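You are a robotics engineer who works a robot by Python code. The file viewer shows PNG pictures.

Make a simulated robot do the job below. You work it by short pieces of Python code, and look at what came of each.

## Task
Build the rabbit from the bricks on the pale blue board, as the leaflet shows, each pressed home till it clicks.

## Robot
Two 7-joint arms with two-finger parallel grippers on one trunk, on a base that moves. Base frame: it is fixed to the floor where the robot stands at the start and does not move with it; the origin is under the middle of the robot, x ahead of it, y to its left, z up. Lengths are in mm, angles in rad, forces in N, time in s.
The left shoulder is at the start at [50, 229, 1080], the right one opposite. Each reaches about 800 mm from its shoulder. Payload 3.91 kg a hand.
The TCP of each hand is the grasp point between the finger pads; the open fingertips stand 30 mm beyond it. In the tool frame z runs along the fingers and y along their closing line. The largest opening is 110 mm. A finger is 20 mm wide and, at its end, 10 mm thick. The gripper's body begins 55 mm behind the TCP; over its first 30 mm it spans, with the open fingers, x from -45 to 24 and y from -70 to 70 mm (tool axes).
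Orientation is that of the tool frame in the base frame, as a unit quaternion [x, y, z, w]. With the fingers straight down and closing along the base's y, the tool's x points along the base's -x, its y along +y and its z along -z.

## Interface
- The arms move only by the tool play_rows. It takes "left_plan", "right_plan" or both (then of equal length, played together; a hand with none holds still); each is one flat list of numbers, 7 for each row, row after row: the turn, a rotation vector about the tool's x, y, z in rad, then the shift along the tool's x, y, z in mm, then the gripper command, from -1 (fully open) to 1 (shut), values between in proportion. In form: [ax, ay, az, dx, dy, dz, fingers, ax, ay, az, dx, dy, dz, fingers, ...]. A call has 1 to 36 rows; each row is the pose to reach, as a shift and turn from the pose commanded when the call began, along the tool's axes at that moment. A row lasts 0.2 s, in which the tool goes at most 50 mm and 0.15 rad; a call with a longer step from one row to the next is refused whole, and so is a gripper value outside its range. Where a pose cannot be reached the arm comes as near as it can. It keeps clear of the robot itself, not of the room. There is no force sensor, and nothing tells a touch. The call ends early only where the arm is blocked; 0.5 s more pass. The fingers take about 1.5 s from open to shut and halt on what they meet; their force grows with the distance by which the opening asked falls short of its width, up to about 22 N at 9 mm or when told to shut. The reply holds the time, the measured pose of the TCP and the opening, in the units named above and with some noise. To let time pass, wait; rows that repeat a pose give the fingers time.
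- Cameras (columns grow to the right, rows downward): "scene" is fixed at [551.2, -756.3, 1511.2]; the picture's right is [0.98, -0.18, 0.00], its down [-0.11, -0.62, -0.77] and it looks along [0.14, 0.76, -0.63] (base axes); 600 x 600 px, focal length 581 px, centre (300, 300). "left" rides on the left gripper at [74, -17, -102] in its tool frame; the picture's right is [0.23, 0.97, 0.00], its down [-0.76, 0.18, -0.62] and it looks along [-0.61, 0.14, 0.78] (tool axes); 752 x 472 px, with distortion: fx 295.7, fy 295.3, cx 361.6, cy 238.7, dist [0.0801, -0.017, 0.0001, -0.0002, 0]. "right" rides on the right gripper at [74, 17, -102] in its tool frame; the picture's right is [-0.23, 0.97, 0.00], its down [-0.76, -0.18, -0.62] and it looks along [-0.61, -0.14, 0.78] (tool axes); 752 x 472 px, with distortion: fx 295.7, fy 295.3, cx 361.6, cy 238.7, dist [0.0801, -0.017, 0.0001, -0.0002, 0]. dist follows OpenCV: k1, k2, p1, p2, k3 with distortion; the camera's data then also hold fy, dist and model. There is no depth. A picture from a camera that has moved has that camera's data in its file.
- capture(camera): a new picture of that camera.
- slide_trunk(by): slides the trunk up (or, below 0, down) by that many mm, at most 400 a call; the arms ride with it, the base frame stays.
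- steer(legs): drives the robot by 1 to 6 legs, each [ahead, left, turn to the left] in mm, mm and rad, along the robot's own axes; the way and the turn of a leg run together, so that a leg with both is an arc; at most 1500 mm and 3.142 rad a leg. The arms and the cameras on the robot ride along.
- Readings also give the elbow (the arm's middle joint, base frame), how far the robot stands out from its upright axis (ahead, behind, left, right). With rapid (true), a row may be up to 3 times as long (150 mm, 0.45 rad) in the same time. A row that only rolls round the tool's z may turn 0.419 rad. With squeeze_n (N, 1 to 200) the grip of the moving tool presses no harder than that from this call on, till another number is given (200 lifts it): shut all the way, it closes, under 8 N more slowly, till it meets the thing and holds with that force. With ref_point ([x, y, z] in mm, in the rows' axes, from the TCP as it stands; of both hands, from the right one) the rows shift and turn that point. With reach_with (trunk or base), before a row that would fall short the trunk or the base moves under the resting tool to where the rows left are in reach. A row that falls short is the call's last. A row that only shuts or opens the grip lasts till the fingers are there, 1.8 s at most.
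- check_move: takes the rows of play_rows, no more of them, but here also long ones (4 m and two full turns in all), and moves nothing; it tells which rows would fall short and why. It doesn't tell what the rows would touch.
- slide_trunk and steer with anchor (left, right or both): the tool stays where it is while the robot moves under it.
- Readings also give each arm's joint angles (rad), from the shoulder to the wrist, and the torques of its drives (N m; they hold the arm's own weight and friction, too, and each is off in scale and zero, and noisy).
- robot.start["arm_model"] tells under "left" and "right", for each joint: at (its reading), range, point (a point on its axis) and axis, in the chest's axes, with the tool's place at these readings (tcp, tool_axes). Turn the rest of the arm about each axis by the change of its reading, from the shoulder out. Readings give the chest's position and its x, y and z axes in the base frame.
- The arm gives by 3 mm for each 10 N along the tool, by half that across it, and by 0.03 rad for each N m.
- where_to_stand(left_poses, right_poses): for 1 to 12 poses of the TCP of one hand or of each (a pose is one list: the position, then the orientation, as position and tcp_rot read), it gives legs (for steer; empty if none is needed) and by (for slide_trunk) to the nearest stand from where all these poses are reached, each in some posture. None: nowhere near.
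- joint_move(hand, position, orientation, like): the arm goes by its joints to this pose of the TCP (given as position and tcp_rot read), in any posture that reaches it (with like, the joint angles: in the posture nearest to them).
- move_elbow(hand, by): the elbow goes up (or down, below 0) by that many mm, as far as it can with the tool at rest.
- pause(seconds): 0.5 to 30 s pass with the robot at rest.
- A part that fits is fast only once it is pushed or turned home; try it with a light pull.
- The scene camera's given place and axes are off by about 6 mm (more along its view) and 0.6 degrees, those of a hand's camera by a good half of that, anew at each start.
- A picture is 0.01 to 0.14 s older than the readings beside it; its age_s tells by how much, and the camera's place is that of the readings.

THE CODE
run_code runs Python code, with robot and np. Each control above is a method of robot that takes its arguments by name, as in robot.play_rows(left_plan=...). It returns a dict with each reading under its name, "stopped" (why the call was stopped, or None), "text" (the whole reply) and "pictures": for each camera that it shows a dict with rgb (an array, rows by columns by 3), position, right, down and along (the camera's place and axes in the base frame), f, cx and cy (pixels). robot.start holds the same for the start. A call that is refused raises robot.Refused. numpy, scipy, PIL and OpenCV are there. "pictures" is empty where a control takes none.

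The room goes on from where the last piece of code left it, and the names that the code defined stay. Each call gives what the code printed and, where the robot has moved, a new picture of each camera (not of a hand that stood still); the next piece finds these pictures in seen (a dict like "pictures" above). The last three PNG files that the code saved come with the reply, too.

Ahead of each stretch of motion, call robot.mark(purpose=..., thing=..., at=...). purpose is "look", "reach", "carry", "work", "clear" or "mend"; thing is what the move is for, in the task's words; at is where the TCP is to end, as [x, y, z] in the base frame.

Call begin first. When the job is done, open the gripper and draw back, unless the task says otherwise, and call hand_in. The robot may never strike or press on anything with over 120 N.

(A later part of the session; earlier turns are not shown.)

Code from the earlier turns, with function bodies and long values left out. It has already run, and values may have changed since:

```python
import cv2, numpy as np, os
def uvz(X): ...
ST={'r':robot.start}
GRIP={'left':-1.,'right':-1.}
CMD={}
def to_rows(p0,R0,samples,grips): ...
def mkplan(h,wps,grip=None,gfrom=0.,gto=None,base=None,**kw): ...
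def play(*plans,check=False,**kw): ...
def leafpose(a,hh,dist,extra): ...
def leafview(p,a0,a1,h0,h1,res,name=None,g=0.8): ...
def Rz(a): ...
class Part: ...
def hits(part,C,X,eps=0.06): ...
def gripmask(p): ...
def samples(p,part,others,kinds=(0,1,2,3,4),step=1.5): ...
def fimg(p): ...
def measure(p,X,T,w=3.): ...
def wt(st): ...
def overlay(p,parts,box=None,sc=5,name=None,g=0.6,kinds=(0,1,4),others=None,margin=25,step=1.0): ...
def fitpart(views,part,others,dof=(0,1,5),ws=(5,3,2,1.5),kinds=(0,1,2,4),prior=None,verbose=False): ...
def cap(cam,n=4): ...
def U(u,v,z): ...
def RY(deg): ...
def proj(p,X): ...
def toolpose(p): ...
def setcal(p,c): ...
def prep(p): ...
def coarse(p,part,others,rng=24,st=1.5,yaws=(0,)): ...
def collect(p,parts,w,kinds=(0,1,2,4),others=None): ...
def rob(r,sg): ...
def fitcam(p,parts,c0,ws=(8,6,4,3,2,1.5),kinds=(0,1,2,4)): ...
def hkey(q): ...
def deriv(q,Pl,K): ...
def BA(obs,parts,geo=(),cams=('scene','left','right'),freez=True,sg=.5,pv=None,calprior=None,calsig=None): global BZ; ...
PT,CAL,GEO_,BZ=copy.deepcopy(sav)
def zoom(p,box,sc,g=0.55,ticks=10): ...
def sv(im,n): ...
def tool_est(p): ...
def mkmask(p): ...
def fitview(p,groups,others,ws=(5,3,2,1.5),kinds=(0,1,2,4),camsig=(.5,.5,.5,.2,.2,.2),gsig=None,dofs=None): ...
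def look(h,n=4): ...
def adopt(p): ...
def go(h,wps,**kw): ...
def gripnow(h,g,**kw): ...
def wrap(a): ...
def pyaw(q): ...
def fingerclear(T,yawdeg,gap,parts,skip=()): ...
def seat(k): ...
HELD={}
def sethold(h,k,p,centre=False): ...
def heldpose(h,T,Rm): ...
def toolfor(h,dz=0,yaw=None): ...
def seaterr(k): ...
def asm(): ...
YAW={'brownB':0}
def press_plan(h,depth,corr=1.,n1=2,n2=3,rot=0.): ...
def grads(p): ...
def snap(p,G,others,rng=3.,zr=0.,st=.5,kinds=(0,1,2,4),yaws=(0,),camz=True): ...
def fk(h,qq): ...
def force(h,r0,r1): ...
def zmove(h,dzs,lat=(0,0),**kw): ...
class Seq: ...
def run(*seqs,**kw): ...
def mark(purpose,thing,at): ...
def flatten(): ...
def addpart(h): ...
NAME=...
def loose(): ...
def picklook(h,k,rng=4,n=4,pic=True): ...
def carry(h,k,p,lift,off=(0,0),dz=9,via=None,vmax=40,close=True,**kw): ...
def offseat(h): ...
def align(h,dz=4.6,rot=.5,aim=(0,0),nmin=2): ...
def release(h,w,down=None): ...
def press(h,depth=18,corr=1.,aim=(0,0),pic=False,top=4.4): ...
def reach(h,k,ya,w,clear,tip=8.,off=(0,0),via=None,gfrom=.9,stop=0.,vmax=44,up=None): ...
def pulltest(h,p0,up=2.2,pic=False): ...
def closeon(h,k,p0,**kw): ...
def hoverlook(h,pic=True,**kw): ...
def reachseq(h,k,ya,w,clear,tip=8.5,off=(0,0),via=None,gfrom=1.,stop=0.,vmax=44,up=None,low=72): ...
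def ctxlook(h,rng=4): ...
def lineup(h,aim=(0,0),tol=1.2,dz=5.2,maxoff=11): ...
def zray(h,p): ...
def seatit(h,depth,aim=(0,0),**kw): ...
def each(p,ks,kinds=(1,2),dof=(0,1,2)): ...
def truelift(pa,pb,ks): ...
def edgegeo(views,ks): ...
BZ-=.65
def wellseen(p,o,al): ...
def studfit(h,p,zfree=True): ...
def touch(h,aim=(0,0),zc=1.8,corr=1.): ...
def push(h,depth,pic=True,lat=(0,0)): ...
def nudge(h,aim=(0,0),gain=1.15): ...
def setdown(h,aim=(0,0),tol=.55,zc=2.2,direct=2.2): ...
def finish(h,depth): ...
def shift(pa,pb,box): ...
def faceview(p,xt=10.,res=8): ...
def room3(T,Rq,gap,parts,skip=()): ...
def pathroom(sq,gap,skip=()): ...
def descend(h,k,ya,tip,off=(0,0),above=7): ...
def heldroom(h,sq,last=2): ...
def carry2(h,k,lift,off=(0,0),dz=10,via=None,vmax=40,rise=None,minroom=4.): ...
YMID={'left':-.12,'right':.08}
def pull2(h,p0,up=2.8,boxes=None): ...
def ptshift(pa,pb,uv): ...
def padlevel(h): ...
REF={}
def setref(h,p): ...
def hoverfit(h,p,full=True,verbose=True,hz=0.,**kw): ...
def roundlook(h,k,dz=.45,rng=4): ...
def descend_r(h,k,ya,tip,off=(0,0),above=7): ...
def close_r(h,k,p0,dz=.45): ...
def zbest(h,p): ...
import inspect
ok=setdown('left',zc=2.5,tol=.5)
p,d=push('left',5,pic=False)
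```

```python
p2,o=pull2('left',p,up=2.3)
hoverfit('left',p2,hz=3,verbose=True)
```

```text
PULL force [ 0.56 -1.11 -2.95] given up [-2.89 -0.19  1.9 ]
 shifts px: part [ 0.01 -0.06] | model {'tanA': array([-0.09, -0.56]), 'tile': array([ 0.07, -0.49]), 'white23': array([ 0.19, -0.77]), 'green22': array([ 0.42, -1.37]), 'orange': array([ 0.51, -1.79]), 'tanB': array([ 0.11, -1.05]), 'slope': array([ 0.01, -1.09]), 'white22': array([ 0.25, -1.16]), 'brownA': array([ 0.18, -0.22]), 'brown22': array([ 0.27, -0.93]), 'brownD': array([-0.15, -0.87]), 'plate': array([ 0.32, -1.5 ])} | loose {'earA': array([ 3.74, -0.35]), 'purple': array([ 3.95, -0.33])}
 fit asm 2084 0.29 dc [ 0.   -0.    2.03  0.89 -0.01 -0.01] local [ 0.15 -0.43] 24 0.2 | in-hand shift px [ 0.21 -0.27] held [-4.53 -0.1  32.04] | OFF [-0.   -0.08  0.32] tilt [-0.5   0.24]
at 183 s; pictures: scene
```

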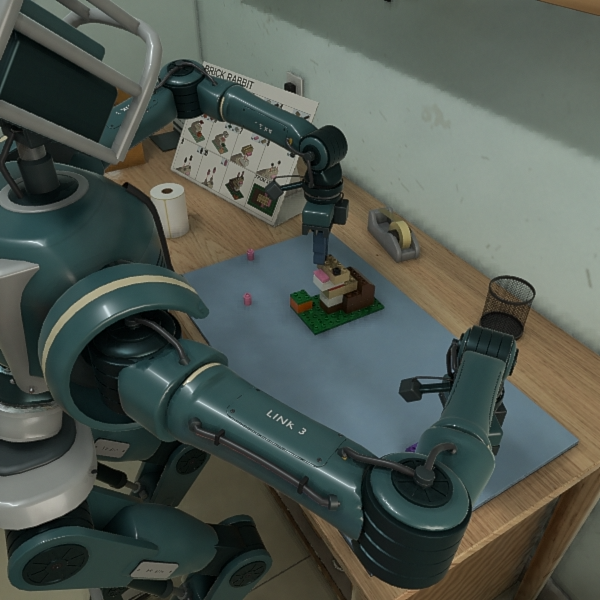

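```python
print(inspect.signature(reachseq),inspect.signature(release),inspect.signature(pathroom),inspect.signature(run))
import dis
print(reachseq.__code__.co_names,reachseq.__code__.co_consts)
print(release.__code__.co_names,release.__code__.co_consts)
print(uvz(PT['plate'].t),ST['up'],CMD['left'][0],tool_est(p2)[0])
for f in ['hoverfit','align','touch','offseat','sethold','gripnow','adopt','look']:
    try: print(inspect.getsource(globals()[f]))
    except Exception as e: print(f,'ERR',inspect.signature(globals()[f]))
```

```text
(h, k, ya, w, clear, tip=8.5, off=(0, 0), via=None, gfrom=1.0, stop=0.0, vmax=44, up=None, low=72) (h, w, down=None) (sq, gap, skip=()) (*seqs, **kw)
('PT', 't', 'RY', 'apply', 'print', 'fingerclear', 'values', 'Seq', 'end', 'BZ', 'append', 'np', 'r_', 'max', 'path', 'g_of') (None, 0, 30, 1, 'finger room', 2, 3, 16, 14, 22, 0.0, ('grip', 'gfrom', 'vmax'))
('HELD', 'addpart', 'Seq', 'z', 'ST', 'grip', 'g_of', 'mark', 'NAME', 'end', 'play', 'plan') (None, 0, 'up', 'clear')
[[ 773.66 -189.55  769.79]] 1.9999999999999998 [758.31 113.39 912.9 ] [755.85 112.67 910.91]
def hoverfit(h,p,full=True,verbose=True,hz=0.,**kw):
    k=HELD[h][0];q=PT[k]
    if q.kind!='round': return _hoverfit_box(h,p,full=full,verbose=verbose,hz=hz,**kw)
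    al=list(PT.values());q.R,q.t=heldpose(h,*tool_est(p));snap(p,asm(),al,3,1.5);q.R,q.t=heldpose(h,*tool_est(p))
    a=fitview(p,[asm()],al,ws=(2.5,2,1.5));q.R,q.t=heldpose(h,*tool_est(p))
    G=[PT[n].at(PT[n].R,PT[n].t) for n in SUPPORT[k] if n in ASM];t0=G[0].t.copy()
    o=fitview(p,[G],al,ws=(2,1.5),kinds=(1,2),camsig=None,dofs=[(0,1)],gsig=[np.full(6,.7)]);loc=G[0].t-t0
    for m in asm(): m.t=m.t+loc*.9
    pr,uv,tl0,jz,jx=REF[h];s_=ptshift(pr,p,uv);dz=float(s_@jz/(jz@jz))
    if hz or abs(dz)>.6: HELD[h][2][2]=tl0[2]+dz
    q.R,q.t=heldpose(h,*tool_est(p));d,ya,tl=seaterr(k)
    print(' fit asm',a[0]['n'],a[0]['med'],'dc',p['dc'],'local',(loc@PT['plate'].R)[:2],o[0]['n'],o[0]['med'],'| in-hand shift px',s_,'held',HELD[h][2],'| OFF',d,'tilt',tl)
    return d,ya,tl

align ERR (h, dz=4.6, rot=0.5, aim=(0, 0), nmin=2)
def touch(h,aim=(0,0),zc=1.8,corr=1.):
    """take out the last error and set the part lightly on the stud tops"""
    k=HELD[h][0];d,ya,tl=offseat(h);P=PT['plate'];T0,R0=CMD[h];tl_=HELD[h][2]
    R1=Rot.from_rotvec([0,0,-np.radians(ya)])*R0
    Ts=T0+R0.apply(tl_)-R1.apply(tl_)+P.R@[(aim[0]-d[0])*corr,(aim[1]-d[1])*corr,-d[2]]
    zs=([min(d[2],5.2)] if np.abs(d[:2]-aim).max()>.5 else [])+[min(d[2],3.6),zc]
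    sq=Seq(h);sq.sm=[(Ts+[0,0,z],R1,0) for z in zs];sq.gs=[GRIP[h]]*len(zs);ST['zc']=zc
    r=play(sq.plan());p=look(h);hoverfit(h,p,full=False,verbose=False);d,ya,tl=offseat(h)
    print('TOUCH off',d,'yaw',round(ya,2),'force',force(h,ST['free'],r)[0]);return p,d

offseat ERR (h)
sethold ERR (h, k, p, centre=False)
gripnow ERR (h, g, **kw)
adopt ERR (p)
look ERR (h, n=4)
at 183 s; pictures: none, as the robot has not moved
```

```python
release('left',25)
p=look('left');al=list(PT.values());snap(p,asm(),al,3,1.5);a=fitview(p,[asm()],al,ws=(2.5,2,1.5));print(a[0]['n'],a[0]['med'],p['dc'],uvz(PT['plate'].t));adopt(p)
overlay(p,asm(),(230,20,530,290),3.6,'a.png')
b=reachseq('left','pinkB',-25,34,clear=135,tip=9,stop=3,off=(0,0),via=[(U(725,-60,BZ+135+30),RY(-38),40)],low=70,gfrom=1.2)
for T,Rq,_ in b.sm: print(np.round(uvz(T),1))
print(np.round(b.gs,2),pathroom(b,25,[]))
```

```text
2176 0.27 [ 0.   -0.    0.85  0.16 -0.   -0.  ] [[ 774.94 -190.82  769.79]]
  est-cmd [-1.75 -0.21  0.87] [-0.36  1.93 -0.03] mrad
pinkB finger room [(117.0, 'pinkA'), (161.2, 'green22'), (161.2, 'orange')]
[[ 746.8 -157.6  933.2]]
[[ 737.7 -117.2  934.8]]
[[728.8 -76.6 932.5]]
[[721.3 -39.3 916. ]]
[[715.6  -7.8 889.2]]
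[[710.1  23.4 862. ]]
[[705.6  48.6 830.6]]
[[705.5  48.9 811.8]]
[0.55 0.38 0.38 0.38 0.38 0.38 0.38 0.38] (4.5, 'pinkB', 7)
at 184 s; pictures: scene, left, a.png
```

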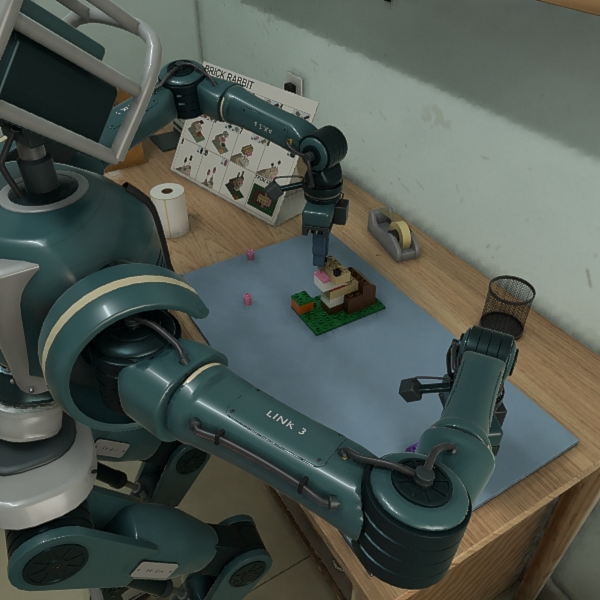

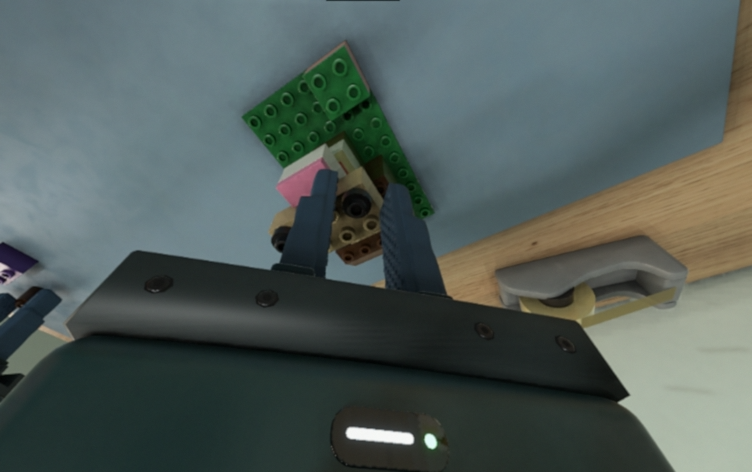

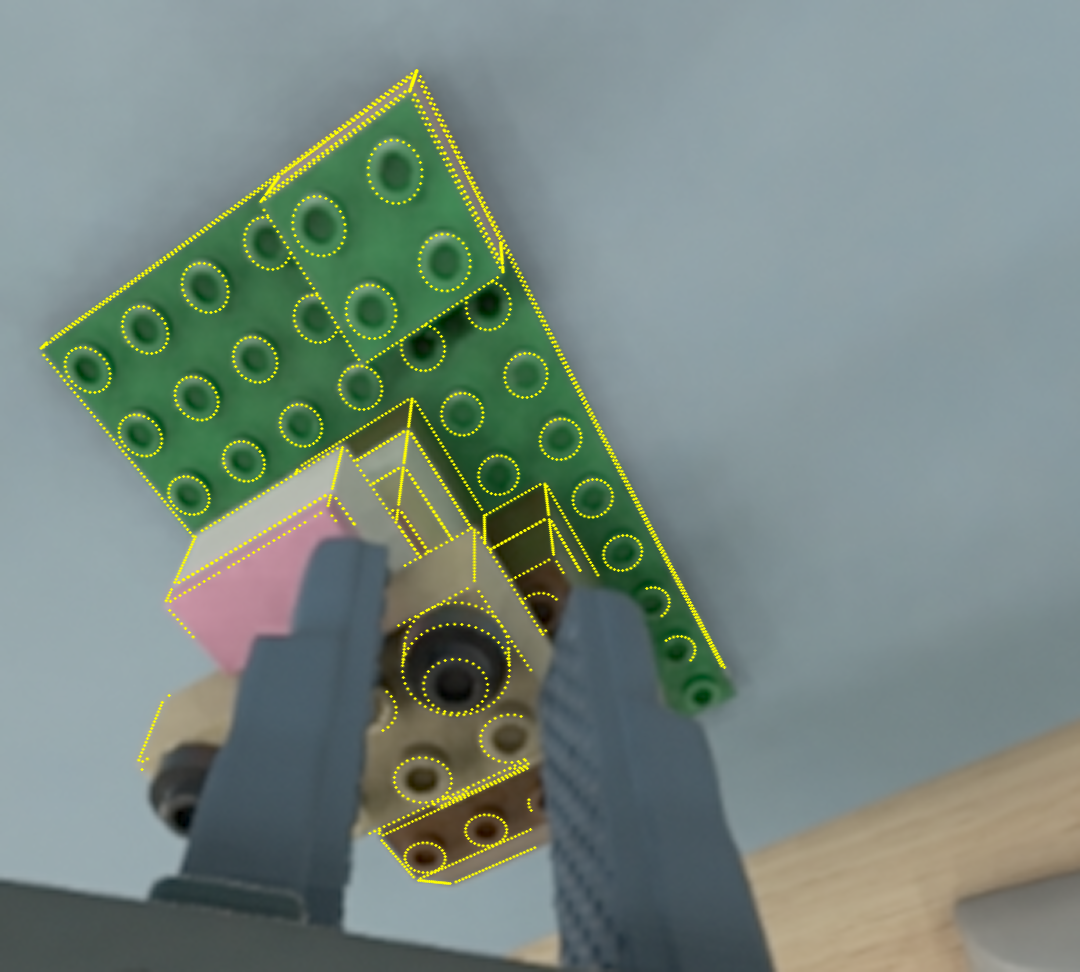

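```python
b=reachseq('left','pinkB',-25,34,clear=135,tip=6,stop=12,off=(0,0),via=[(U(725,-60,BZ+135+30),RY(-38),40)],low=70,gfrom=1.2)
print([np.round(uvz(T),1).ravel().tolist() for T,_,_ in b.sm],pathroom(b,25,[]))
mark('reach',NAME['pinkB'],b.end()[0]);run(b)
p=roundlook('left','pinkB');overlay(p,[PT['pinkB']],(300,120,420,260),7,'a.png',kinds=(0,1,2,4))
pr=roundlook('right','earA',dz=.65);overlay(pr,[PT['earA']],(300,120,420,260),7,'b.png',kinds=(0,1,2,4))
```

```text
pinkB finger room [(117.0, 'pinkA'), (161.2, 'green22'), (161.2, 'orange')]
[[746.8, -158.0, 933.0], [738.0, -118.4, 934.8], [729.2, -78.5, 932.9], [721.8, -41.6, 917.6], [716.1, -10.5, 891.6], [710.7, 20.0, 865.0], [705.7, 47.9, 836.1], [705.5, 48.9, 817.8]] (4.5, 'pinkB', 7)
pinkB 102 0.23 in tool [-0.58  0.84 46.89] reading z 816.7 est z 816.7 tilt [ 0.14 -0.26]
  est-cmd [-0.1  -0.47 -1.11] [-4.47 -2.51  1.27] mrad
earA 102 0.42 in tool [-0.45  0.78 39.91] reading z 811.1 est z 809.7 tilt [-0.33  0.05]
  est-cmd [ 1.77 -0.33 -1.17] [-0.56  0.51  0.99] mrad
at 186 s; pictures: scene, left, a.png, b.png
```

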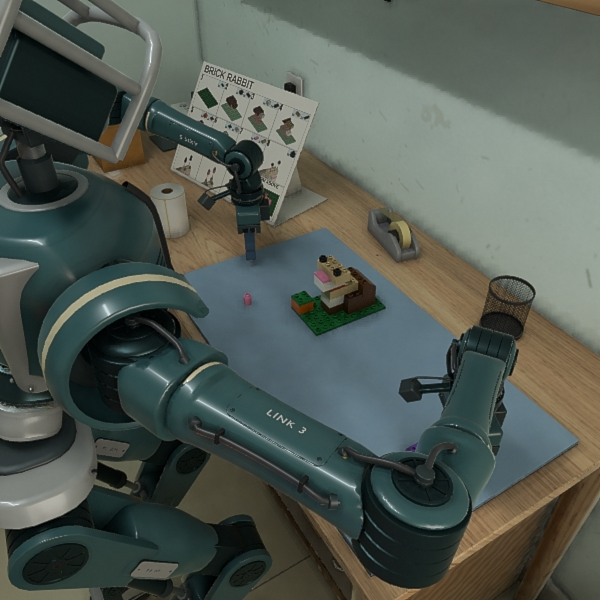

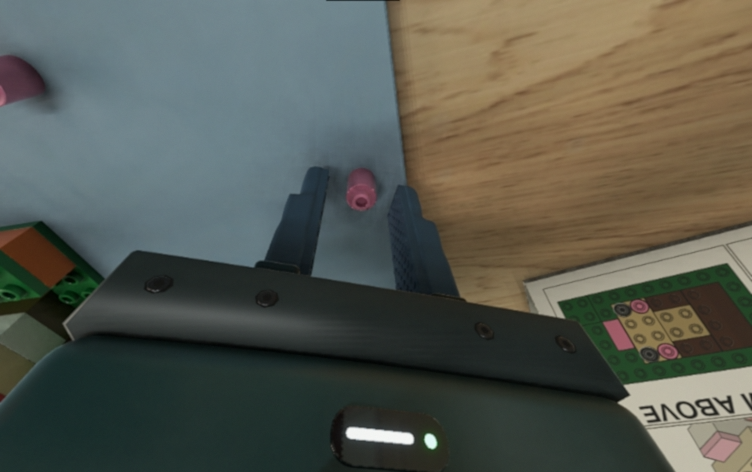

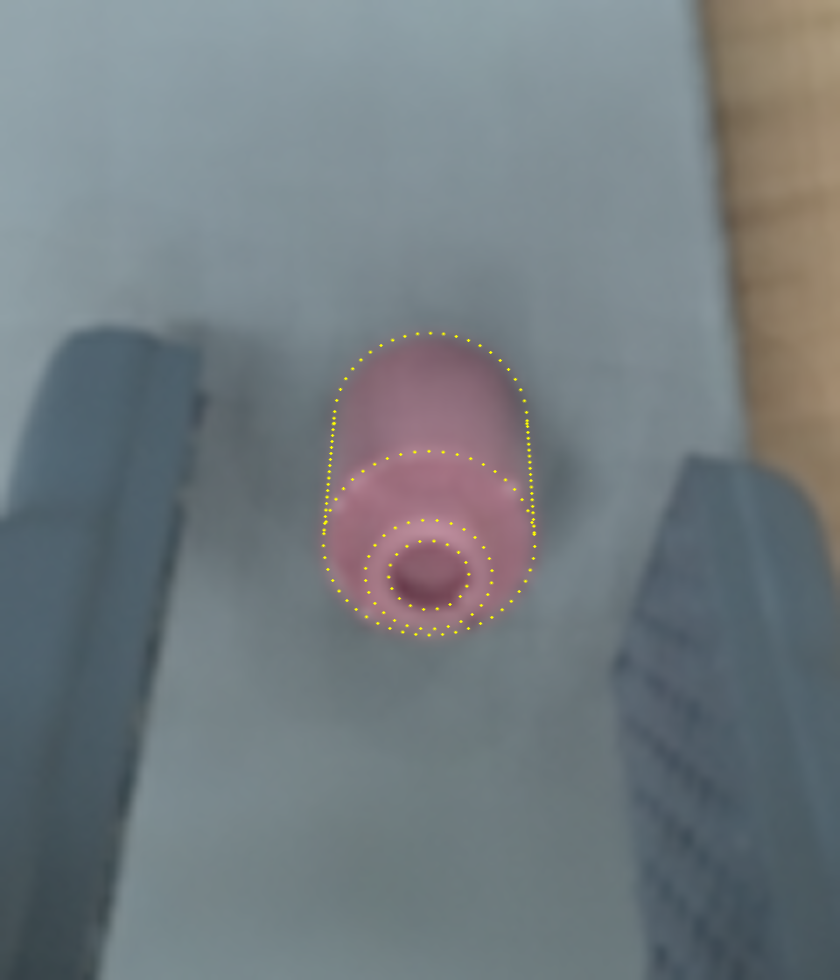

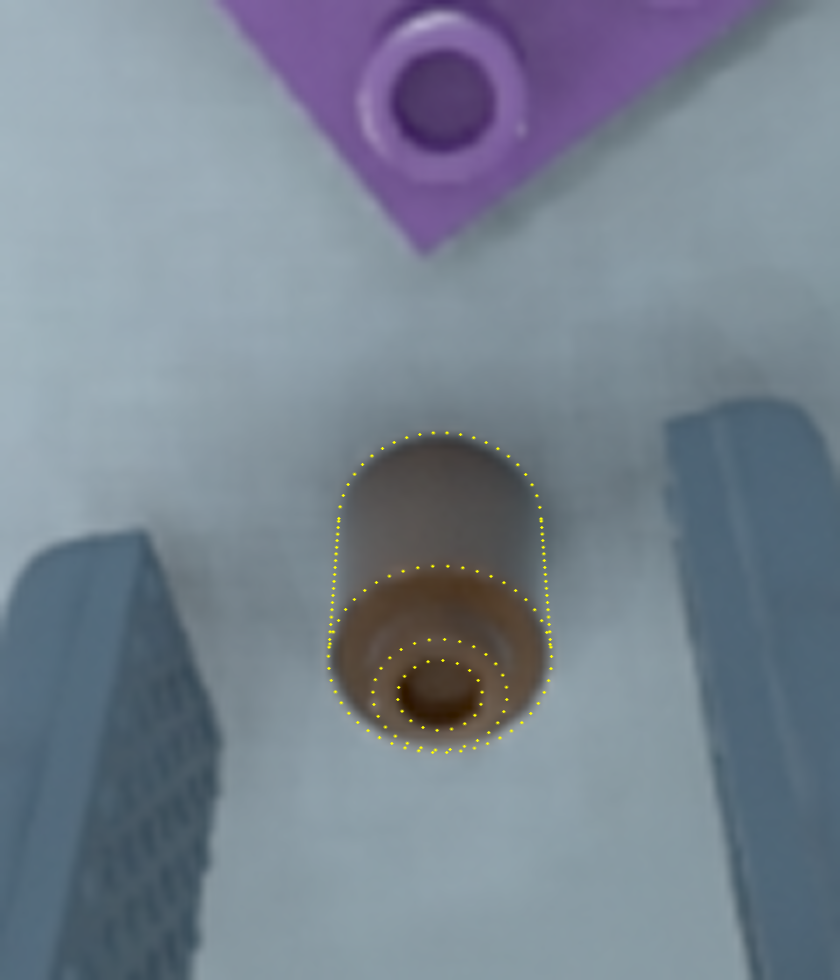

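```python
for k in ['earA','earB']:
  Rs,ts=seat(k)[:2]
  for ya in (-25,-15,-8,0):
    Rq=RY(ya);T=ts-Rq.apply([-.45,0,39.9])
    print(k,ya,[room3(T,Rq,g,asm())[0] for g in (15.2,25)])
# distance check from the purple spare, which is in view
zs=[]
for i in range(3):
    pp=look('right');al=list(PT.values());G=[PT['purple'].at(PT['purple'].R,PT['purple'].t)];E=[PT['earA'].at(PT['earA'].R,PT['earA'].t)]
    try:
        o=fitview(pp,[G,E],al,ws=(2.5,2,1.5));Te,Re=tool_est(pp);print(pp['dc'],Te[2],[(x['n'],x['med']) for x in o],(E[0].t-Te)@Re,ST['r']['right_position'][2])
    except Exception as e: print('ERR',e)
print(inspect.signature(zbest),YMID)
```

```text
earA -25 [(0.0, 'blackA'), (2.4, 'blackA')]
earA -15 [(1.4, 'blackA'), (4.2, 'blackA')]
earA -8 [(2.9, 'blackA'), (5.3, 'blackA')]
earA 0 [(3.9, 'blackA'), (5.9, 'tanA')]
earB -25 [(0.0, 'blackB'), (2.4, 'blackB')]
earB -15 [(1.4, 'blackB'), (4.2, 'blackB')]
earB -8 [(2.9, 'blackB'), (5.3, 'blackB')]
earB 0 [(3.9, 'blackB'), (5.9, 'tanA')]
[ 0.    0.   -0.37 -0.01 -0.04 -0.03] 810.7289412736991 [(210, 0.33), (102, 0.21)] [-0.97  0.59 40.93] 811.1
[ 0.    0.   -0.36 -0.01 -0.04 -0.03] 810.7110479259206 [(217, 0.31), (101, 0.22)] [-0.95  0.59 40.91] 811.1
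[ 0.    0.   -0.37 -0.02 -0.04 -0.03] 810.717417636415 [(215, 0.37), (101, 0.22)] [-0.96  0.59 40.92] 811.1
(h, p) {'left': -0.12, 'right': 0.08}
at 186 s; pictures: none, as the robot has not moved
```

```python
def close_r2(h,k,ctx,dz=None):
    q=PT[k];al=list(PT.values())
    def fit():
        p=look(h);G=[[PT[c].at(PT[c].R,PT[c].t) for c in g] for g in ctx]
        if ctx:
            for g in G: snap(p,g,al,3,1.)
            snap(p,[q],al,2,0,st=.5);o=fitview(p,G+[[q]],al,ws=(2.5,2,1.5))
            d=p['dc'][2]
        else: d=dz
        p['dc'][:]=0;p['dc'][2]=d;setcal(p,CAL[h]+p['dc'])
        return p,d
    p0,d0=fit();fitview(p0,[[q]],al,ws=(2,1.5),camsig=None,dofs=[(0,1)]);q.R=np.eye(3)
    sethold(h,k,p0,True);t0=HELD[h][2].copy();r=gripnow(h,1.)
    p,d=fit();q.R,q.t=heldpose(h,*tool_est(p));q.t[2]=BZ
    snap(p,[q],[q],1.,0);o=fitview(p,[[q]],al,ws=(2,1.5),camsig=None,dofs=[(0,1)]);sethold(h,k,p)
    print('dz',d0,d,'gap',r[h+'_finger_gap'],'before',t0,'held',HELD[h][2],o[0]['n'],o[0]['med'],'tilt',np.degrees(HELD[h][1][:2,2]),'reading',r[h+'_position'][2]-BZ)
    overlay(p,[q],(320,160,420,260),9,'b.png',kinds=(0,1,2,4))
    t=HELD[h][2];t[1]=(t[1]+YMID[h])/2;HELD[h]=(k,np.diag([1.,-1,-1]),t);setref(h,p);adopt(p);return p
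mark('reach',NAME['earA'],CMD['right'][0])
p=close_r2('right','earA',[['purple']])
```

```text
dz 0.12075709364848711 0.14112913556053744 gap 14.6 before [-0.75  0.   40.44] held [-0.86  0.07 40.41] 50 0.33 tilt [0.34 0.03] reading 41.20520076647699
  est-cmd [0.03 0.1  0.5 ] [-0.11  0.13  0.16] mrad
at 187 s; pictures: scene, right, b.png
```

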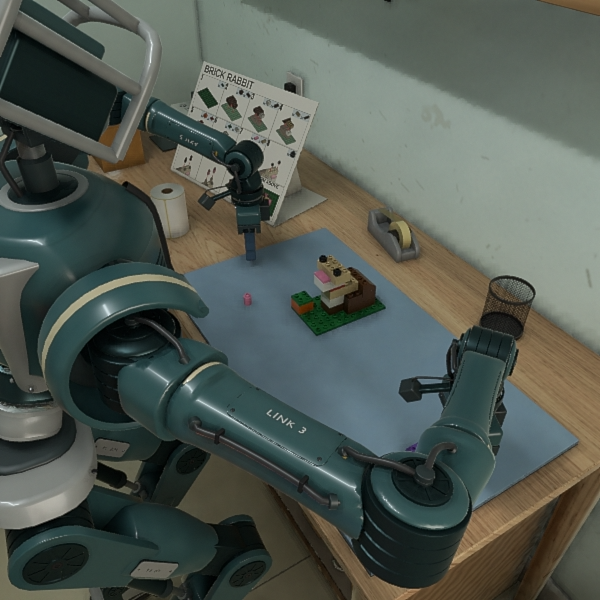

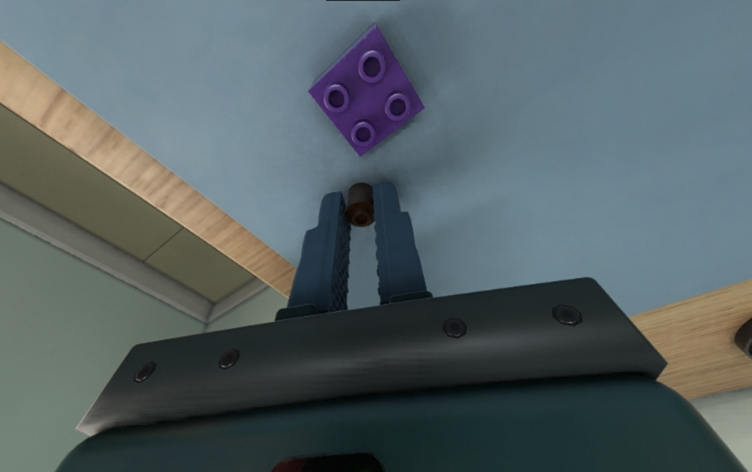

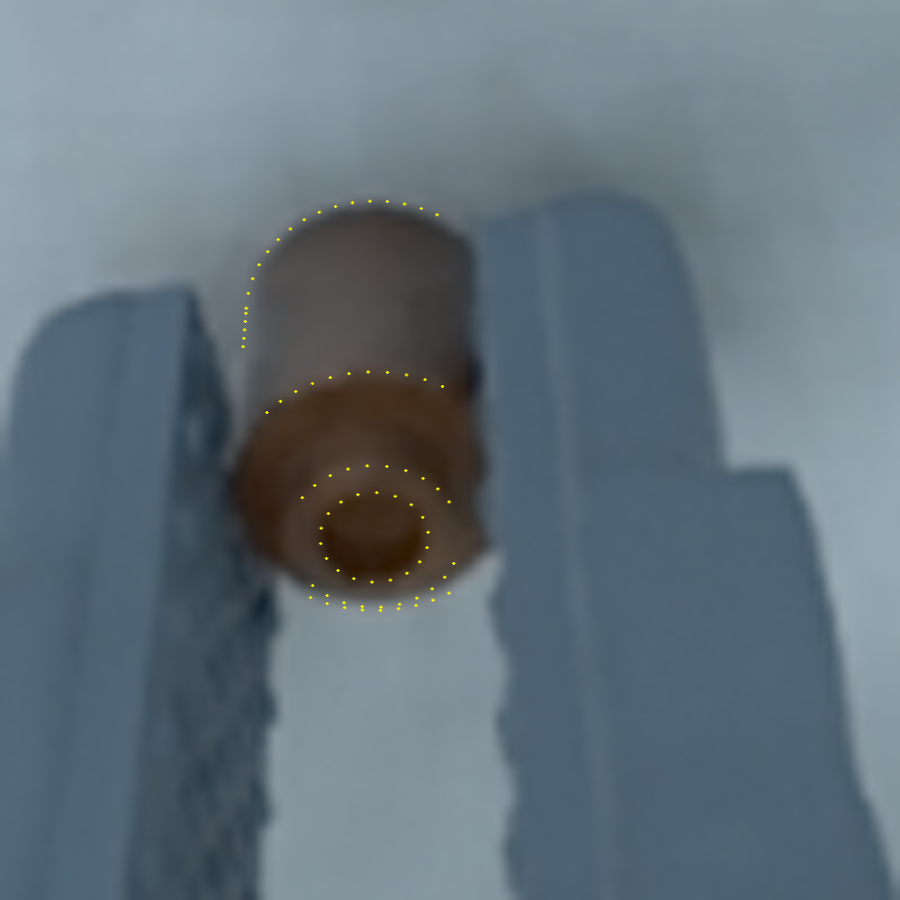

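```python
h='right';HELD[h][2][:]=[-1.04,.07,40.75];REF[h][2][:]=HELD[h][2]
YAW['earA']=-6
T,Rq=toolfor(h,0);print(room3(T,Rq,14.6,asm()))
p=carry2(h,'earA',lift=128,rise=70,via=[(U(755,-300,BZ+128+41),RY(-12),45)])
print(offseat(h))
```

```text
[(2.9, 'blackA'), (6.7, 'tanA'), (23.8, 'blackB'), (25.9, 'white23')]
room: part (0.0, 'blackA', 14) fingers (10.9, 'blackA', 13) rows 14
Traceback (most recent call last):
  File "code100", line 4, in <module>
    p=carry2(h,'earA',lift=128,rise=70,via=[(U(755,-300,BZ+128+41),RY(-12),45)])
  File "code69", line 18, in carry2
    assert hr[0]>=minroom and pr[0]>=minroom
           ^^^^^^^^^^^^^^^^^^^^^^^^^^^^^^^^^
AssertionError
at 187 s; pictures: none, as the robot has not moved
```

```python
p=carry2(h,'earA',lift=128,rise=70,dz=14,off=(1.2,0),via=[(U(755,-300,BZ+128+41),RY(-12),45)],minroom=3.5)
print(offseat(h))
```

```text
room: part (3.8, 'blackA', 14) fingers (14.9, 'blackA', 13) rows 14
 fit asm 2271 0.23 dc [ 0.    0.01  0.75 -0.14  0.04  0.03] local [-0.11 -0.09] 122 0.13 | in-hand shift px [-0.26  0.09] held [-1.04  0.07 40.75] | OFF [ 0.27 -1.56 12.19] tilt [-0.08  0.43]
  est-cmd [-1.59 -0.58 -1.82] [-6.51 -3.87 -2.36] mrad
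(array([ 0.25, -1.49, 12.19]), 0, array([-0.08,  0.43]))
at 190 s; pictures: scene, right, a.png
```

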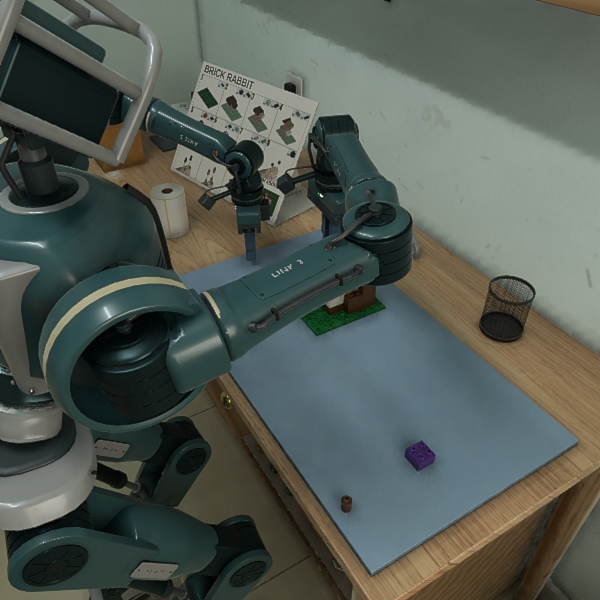

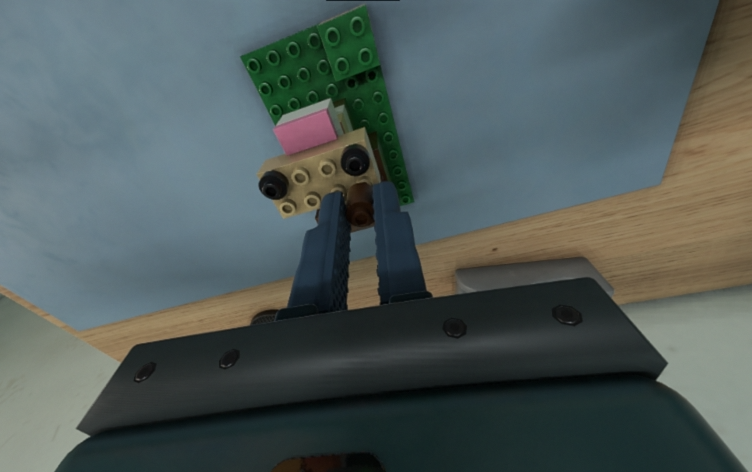

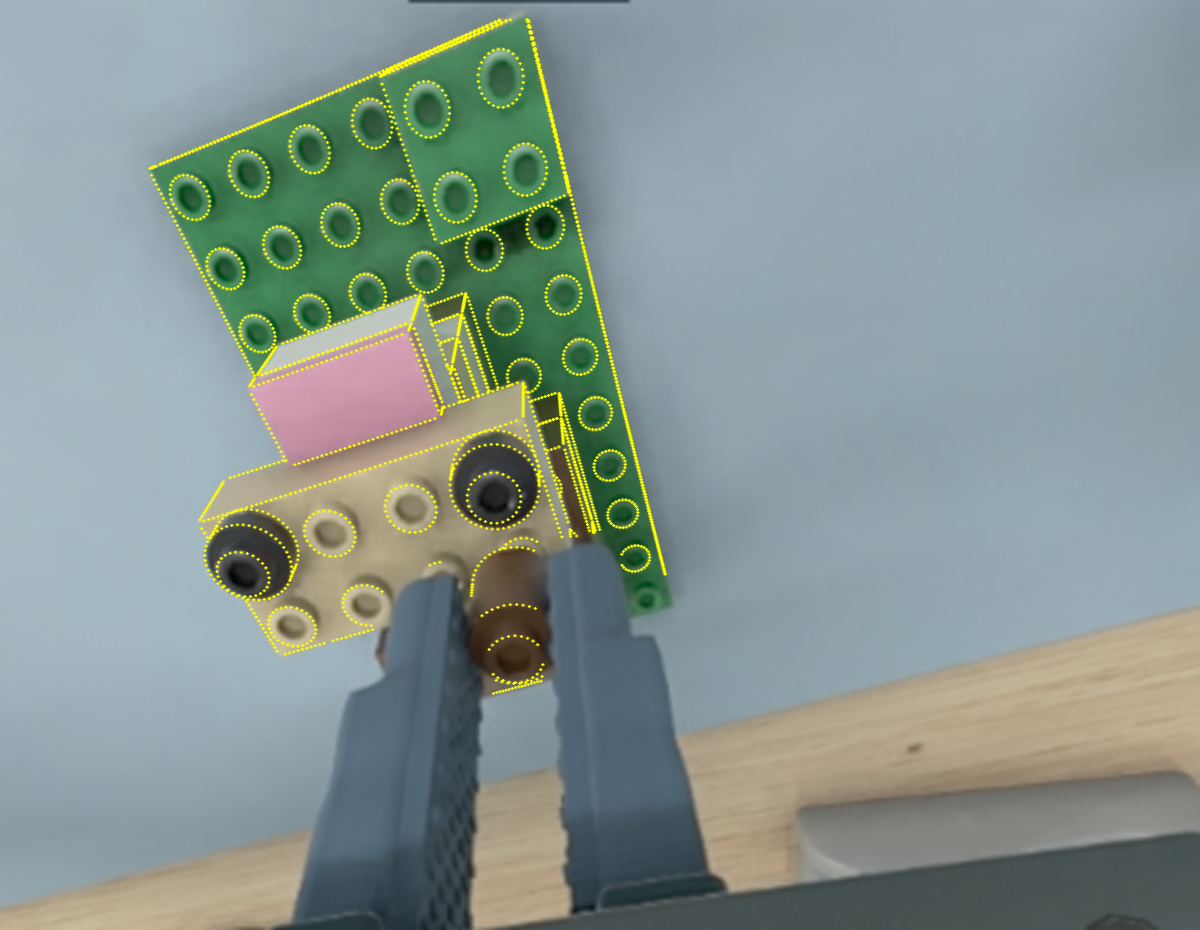

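```python
def touch2(h,aim=(0,0),zc=2.4,zl=7.6,corr=1.):
    k=HELD[h][0];d,ya,tl=offseat(h);P=PT['plate'];T0,R1=CMD[h]
    Ts=T0+P.R@[(aim[0]-d[0])*corr,(aim[1]-d[1])*corr,-d[2]]
    zs=[z for z in (zl,5.2,3.6) if z<d[2]]+[zc]
    sq=Seq(h);sq.sm=[(Ts+[0,0,z],R1,0) for z in zs];sq.gs=[GRIP[h]]*len(zs);ST['zc']=zc
    mark('work',NAME[k],toolfor(h,0)[0])
    r=play(sq.plan());p=look(h);hoverfit(h,p,full=False,verbose=False);d,ya,tl=offseat(h)
    print('TOUCH off',d,'force',force(h,ST['free'],r)[0]);overlay(p,asm()+[PT[k]],(240,90,420,250),6,'a.png');return p,d
p,d=touch2(h,aim=(.1,0))
```

```text
fit asm 2236 0.22 dc [ 0.    0.01  1.28  0.01 -0.2  -0.16] local [-0.08 -0.02] 105 0.16 | in-hand shift px [0.02 0.02] held [-1.04  0.07 40.75] | OFF [-0.61  0.96  6.2 ] tilt [-0.2  0.2]
TOUCH off [-0.64  0.99  6.2 ] force [ 0.63 -1.32  6.25]
at 191 s; pictures: scene, right, a.png
```

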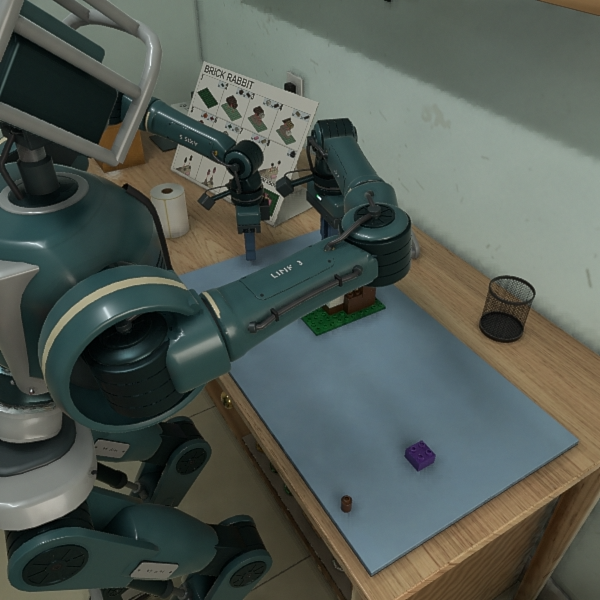

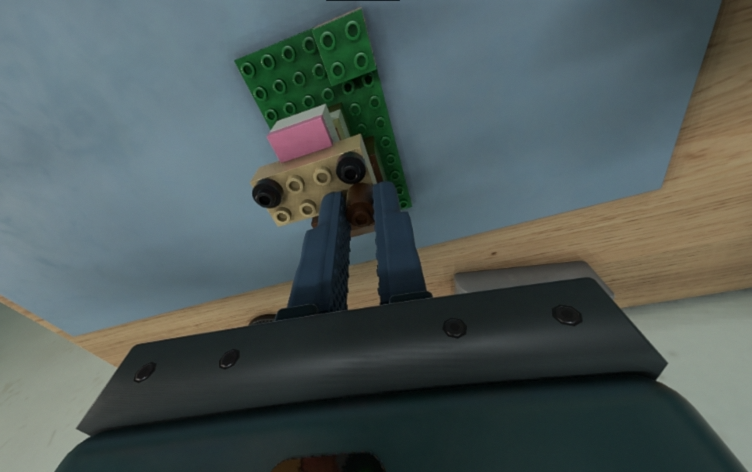

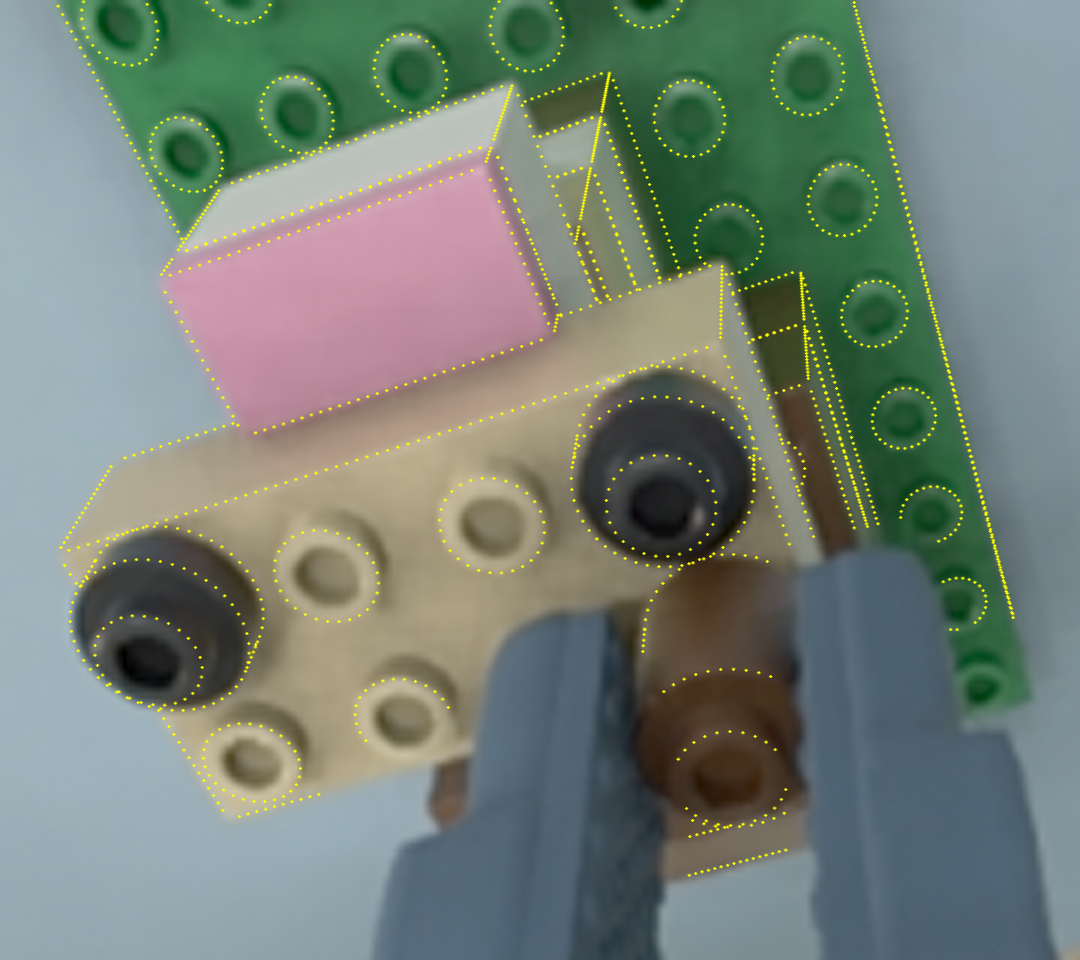

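```python
def slip(h,aim=(0,0),zs=(5.4,5.0,3.6,2.4),gain=1.):
    k=HELD[h][0];d,ya,tl=offseat(h);P=PT['plate'];T0,R1=CMD[h];l=P.R@[(aim[0]-d[0])*gain,(aim[1]-d[1])*gain,0]
    fr=[.5]+[1]*(len(zs)-1);sq=Seq(h);sq.sm=[(T0+l*f+[0,0,z-ST['zc']],R1,0) for z,f in zip(zs,fr)];sq.gs=[GRIP[h]]*len(zs);ST['zc']=zs[-1]
    mark('work',NAME[k],toolfor(h,0)[0])
    r=play(sq.plan());p=look(h);hoverfit(h,p,full=False,verbose=False);d,ya,tl=offseat(h)
    print('SLIP off',d,'force',force(h,ST['free'],r)[0]);overlay(p,asm()+[PT[k]],(240,90,420,250),6,'a.png');return p,d
p,d=slip(h,aim=(.25,0))
```

```text
fit asm 2237 0.23 dc [ 0.    0.    1.01 -0.05 -0.2  -0.16] local [-0.07 -0.01] 104 0.15 | in-hand shift px [0.04 0.  ] held [-1.04  0.07 40.75] | OFF [-0.61  0.98  6.17] tilt [-0.06  0.15]
SLIP off [-0.61  1.01  6.17] force [-0.84 -0.9   7.74]
at 192 s; pictures: scene, a.png
```

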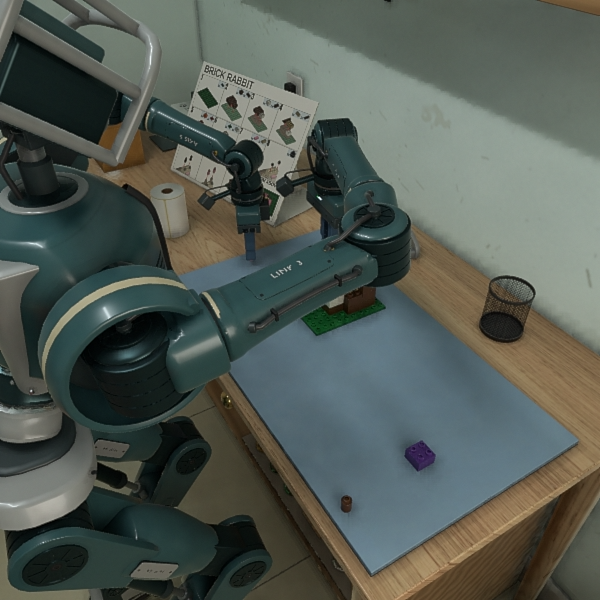

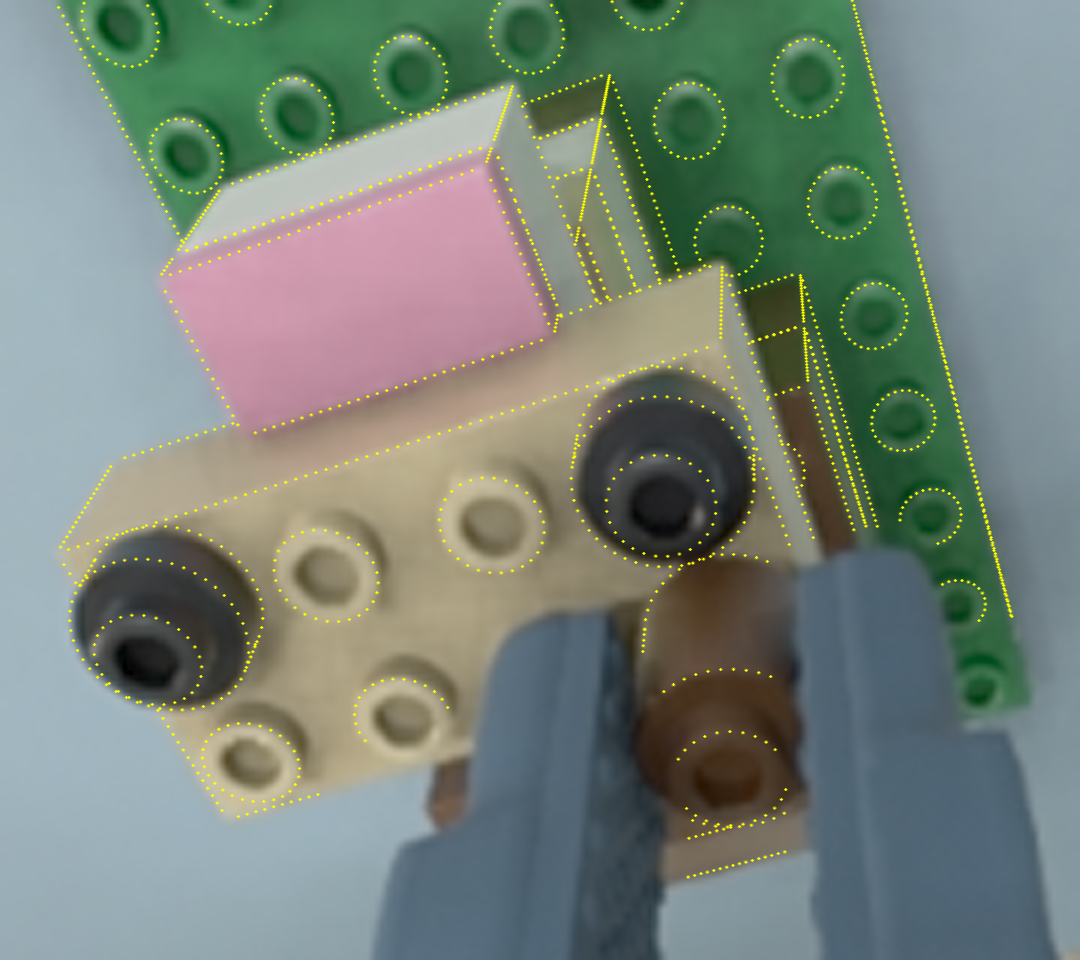

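```python
sq=Seq(h).z([3.,5.2]);ST['zc']+=5.2;mark('mend',NAME['earA'],sq.end()[0]);r=play(sq.plan());print('force',force(h,ST['free'],r)[0])
p=look(h);hoverfit(h,p,full=False);print(offseat(h),(tool_est(p)[0]-CMD[h][0])@PT['plate'].R)
```

```text
force [ 0.61 -0.36 -0.73]
 fit asm 2232 0.22 dc [ 0.    0.    0.31  0.1  -0.11 -0.09] local [-0.08 -0.02] 110 0.12 | in-hand shift px [0.05 0.39] held [-1.04  0.07 40.75] | OFF [ 0.29 -0.46  6.48] tilt [-0.08  0.32]
(array([ 0.28, -0.41,  6.48]), 0, array([-0.08,  0.32])) [ 0.89  0.14 -1.12]
at 193 s; pictures: scene
```

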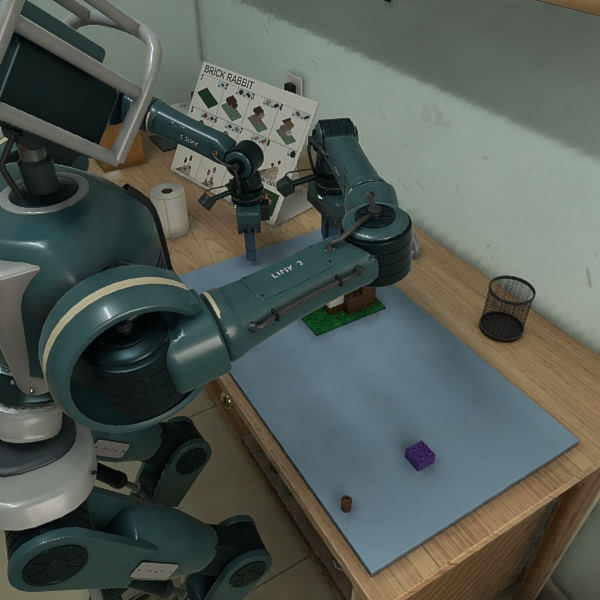

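```python
def lower(h,zs=(6.,4.6,3.4,2.4),lat=(0,0)):
    k=HELD[h][0];T0,R1=CMD[h];l=PT['plate'].R@[lat[0],lat[1],0]
    sq=Seq(h);sq.sm=[(T0+l+[0,0,z-ST['zc']],R1,0) for z in zs];sq.gs=[GRIP[h]]*len(zs);ST['zc']=zs[-1]
    mark('work',NAME[k],toolfor(h,0)[0])
    r=play(sq.plan());p=look(h);hoverfit(h,p,full=False,verbose=False);d,ya,tl=offseat(h)
    print('LOWER off',d,'force',force(h,ST['free'],r)[0]);overlay(p,asm()+[PT[k]],(240,90,420,250),6,'a.png');return p,d
print(ST['zc']);p,d=lower(h,lat=(.1,0))
```

```text
7.6
 fit asm 2231 0.23 dc [ 0.    0.    0.92  0.05 -0.09 -0.07] local [-0.08  0.  ] 108 0.14 | in-hand shift px [0.05 0.37] held [-1.04  0.07 40.75] | OFF [0.2  0.04 5.75] tilt [-0.17  0.22]
LOWER off [0.17 0.08 5.75] force [ 0.25 -0.89  6.46]
at 194 s; pictures: scene, a.png
```

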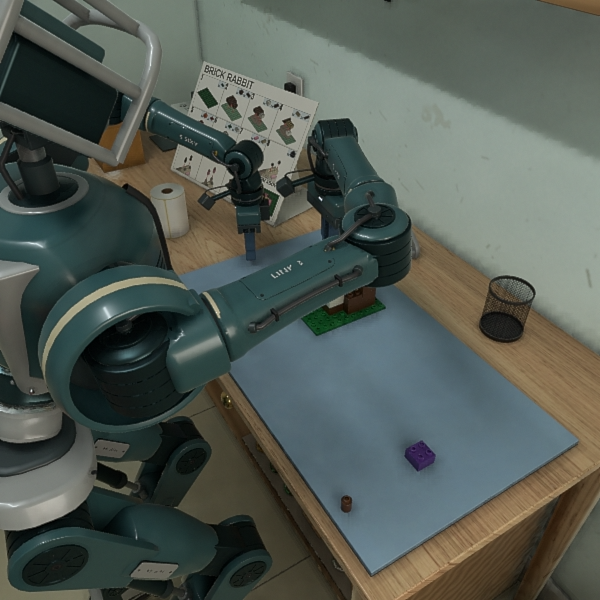

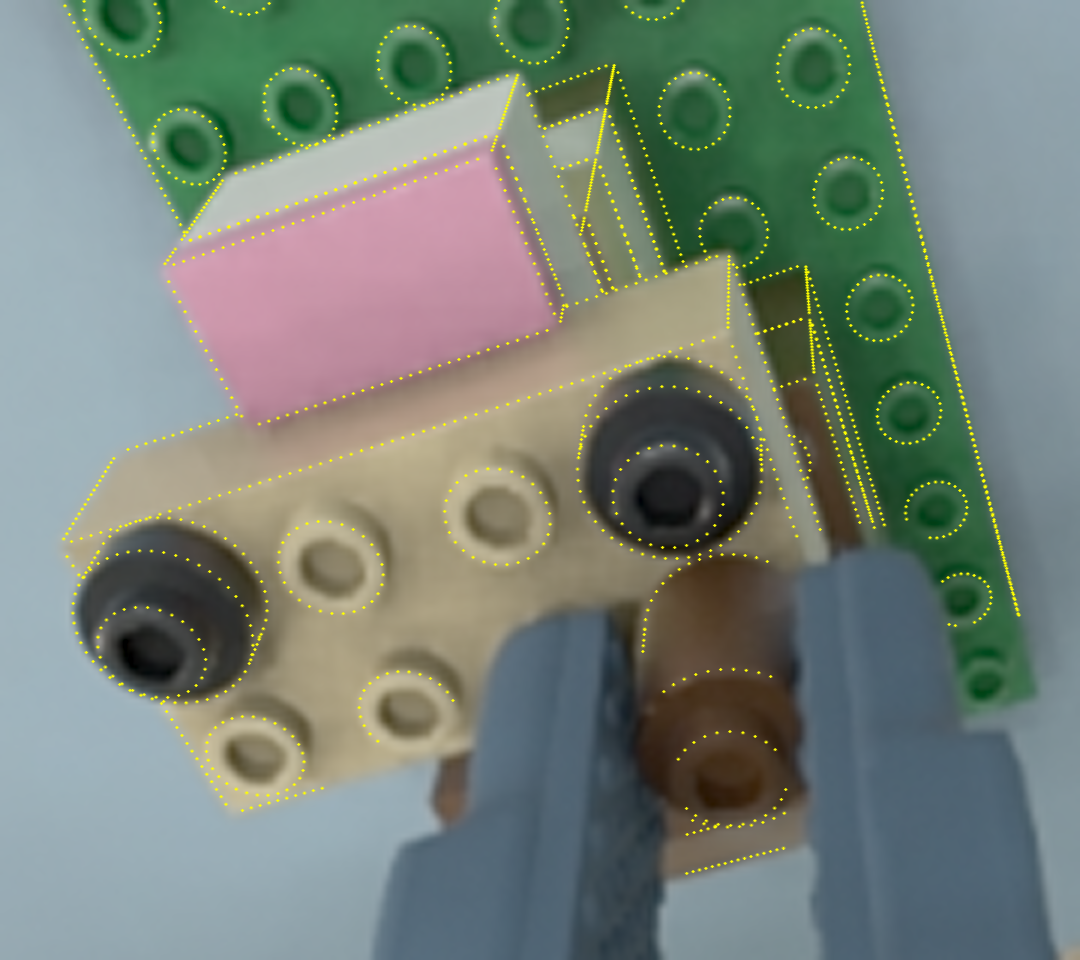

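```python
pa=look(h,n=12);hoverfit(h,pa,full=False)
import cv2
from PIL import Image
im=pa['rgb'].astype(np.float32);x0,y0,x1,y1=325,145,395,232
c=cv2.resize(im[y0:y1,x0:x1],None,fx=12,fy=12,interpolation=cv2.INTER_CUBIC);c=255*np.clip(c/200,0,1)**.7
Image.fromarray(c.astype(np.uint8)).save('a.png')
overlay(pa,asm()+[PT['earA']],(x0,y0,x1,y1),12,'b.png',kinds=(0,1,2,4))
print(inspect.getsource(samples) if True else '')
```

```text
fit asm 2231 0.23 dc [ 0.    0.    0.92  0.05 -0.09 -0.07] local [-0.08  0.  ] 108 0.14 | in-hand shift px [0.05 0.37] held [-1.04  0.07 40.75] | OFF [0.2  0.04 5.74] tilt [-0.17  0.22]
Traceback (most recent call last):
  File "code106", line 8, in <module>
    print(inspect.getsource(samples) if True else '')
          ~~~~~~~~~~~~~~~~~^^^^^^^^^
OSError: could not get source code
at 194 s; pictures: a.png, b.png
```

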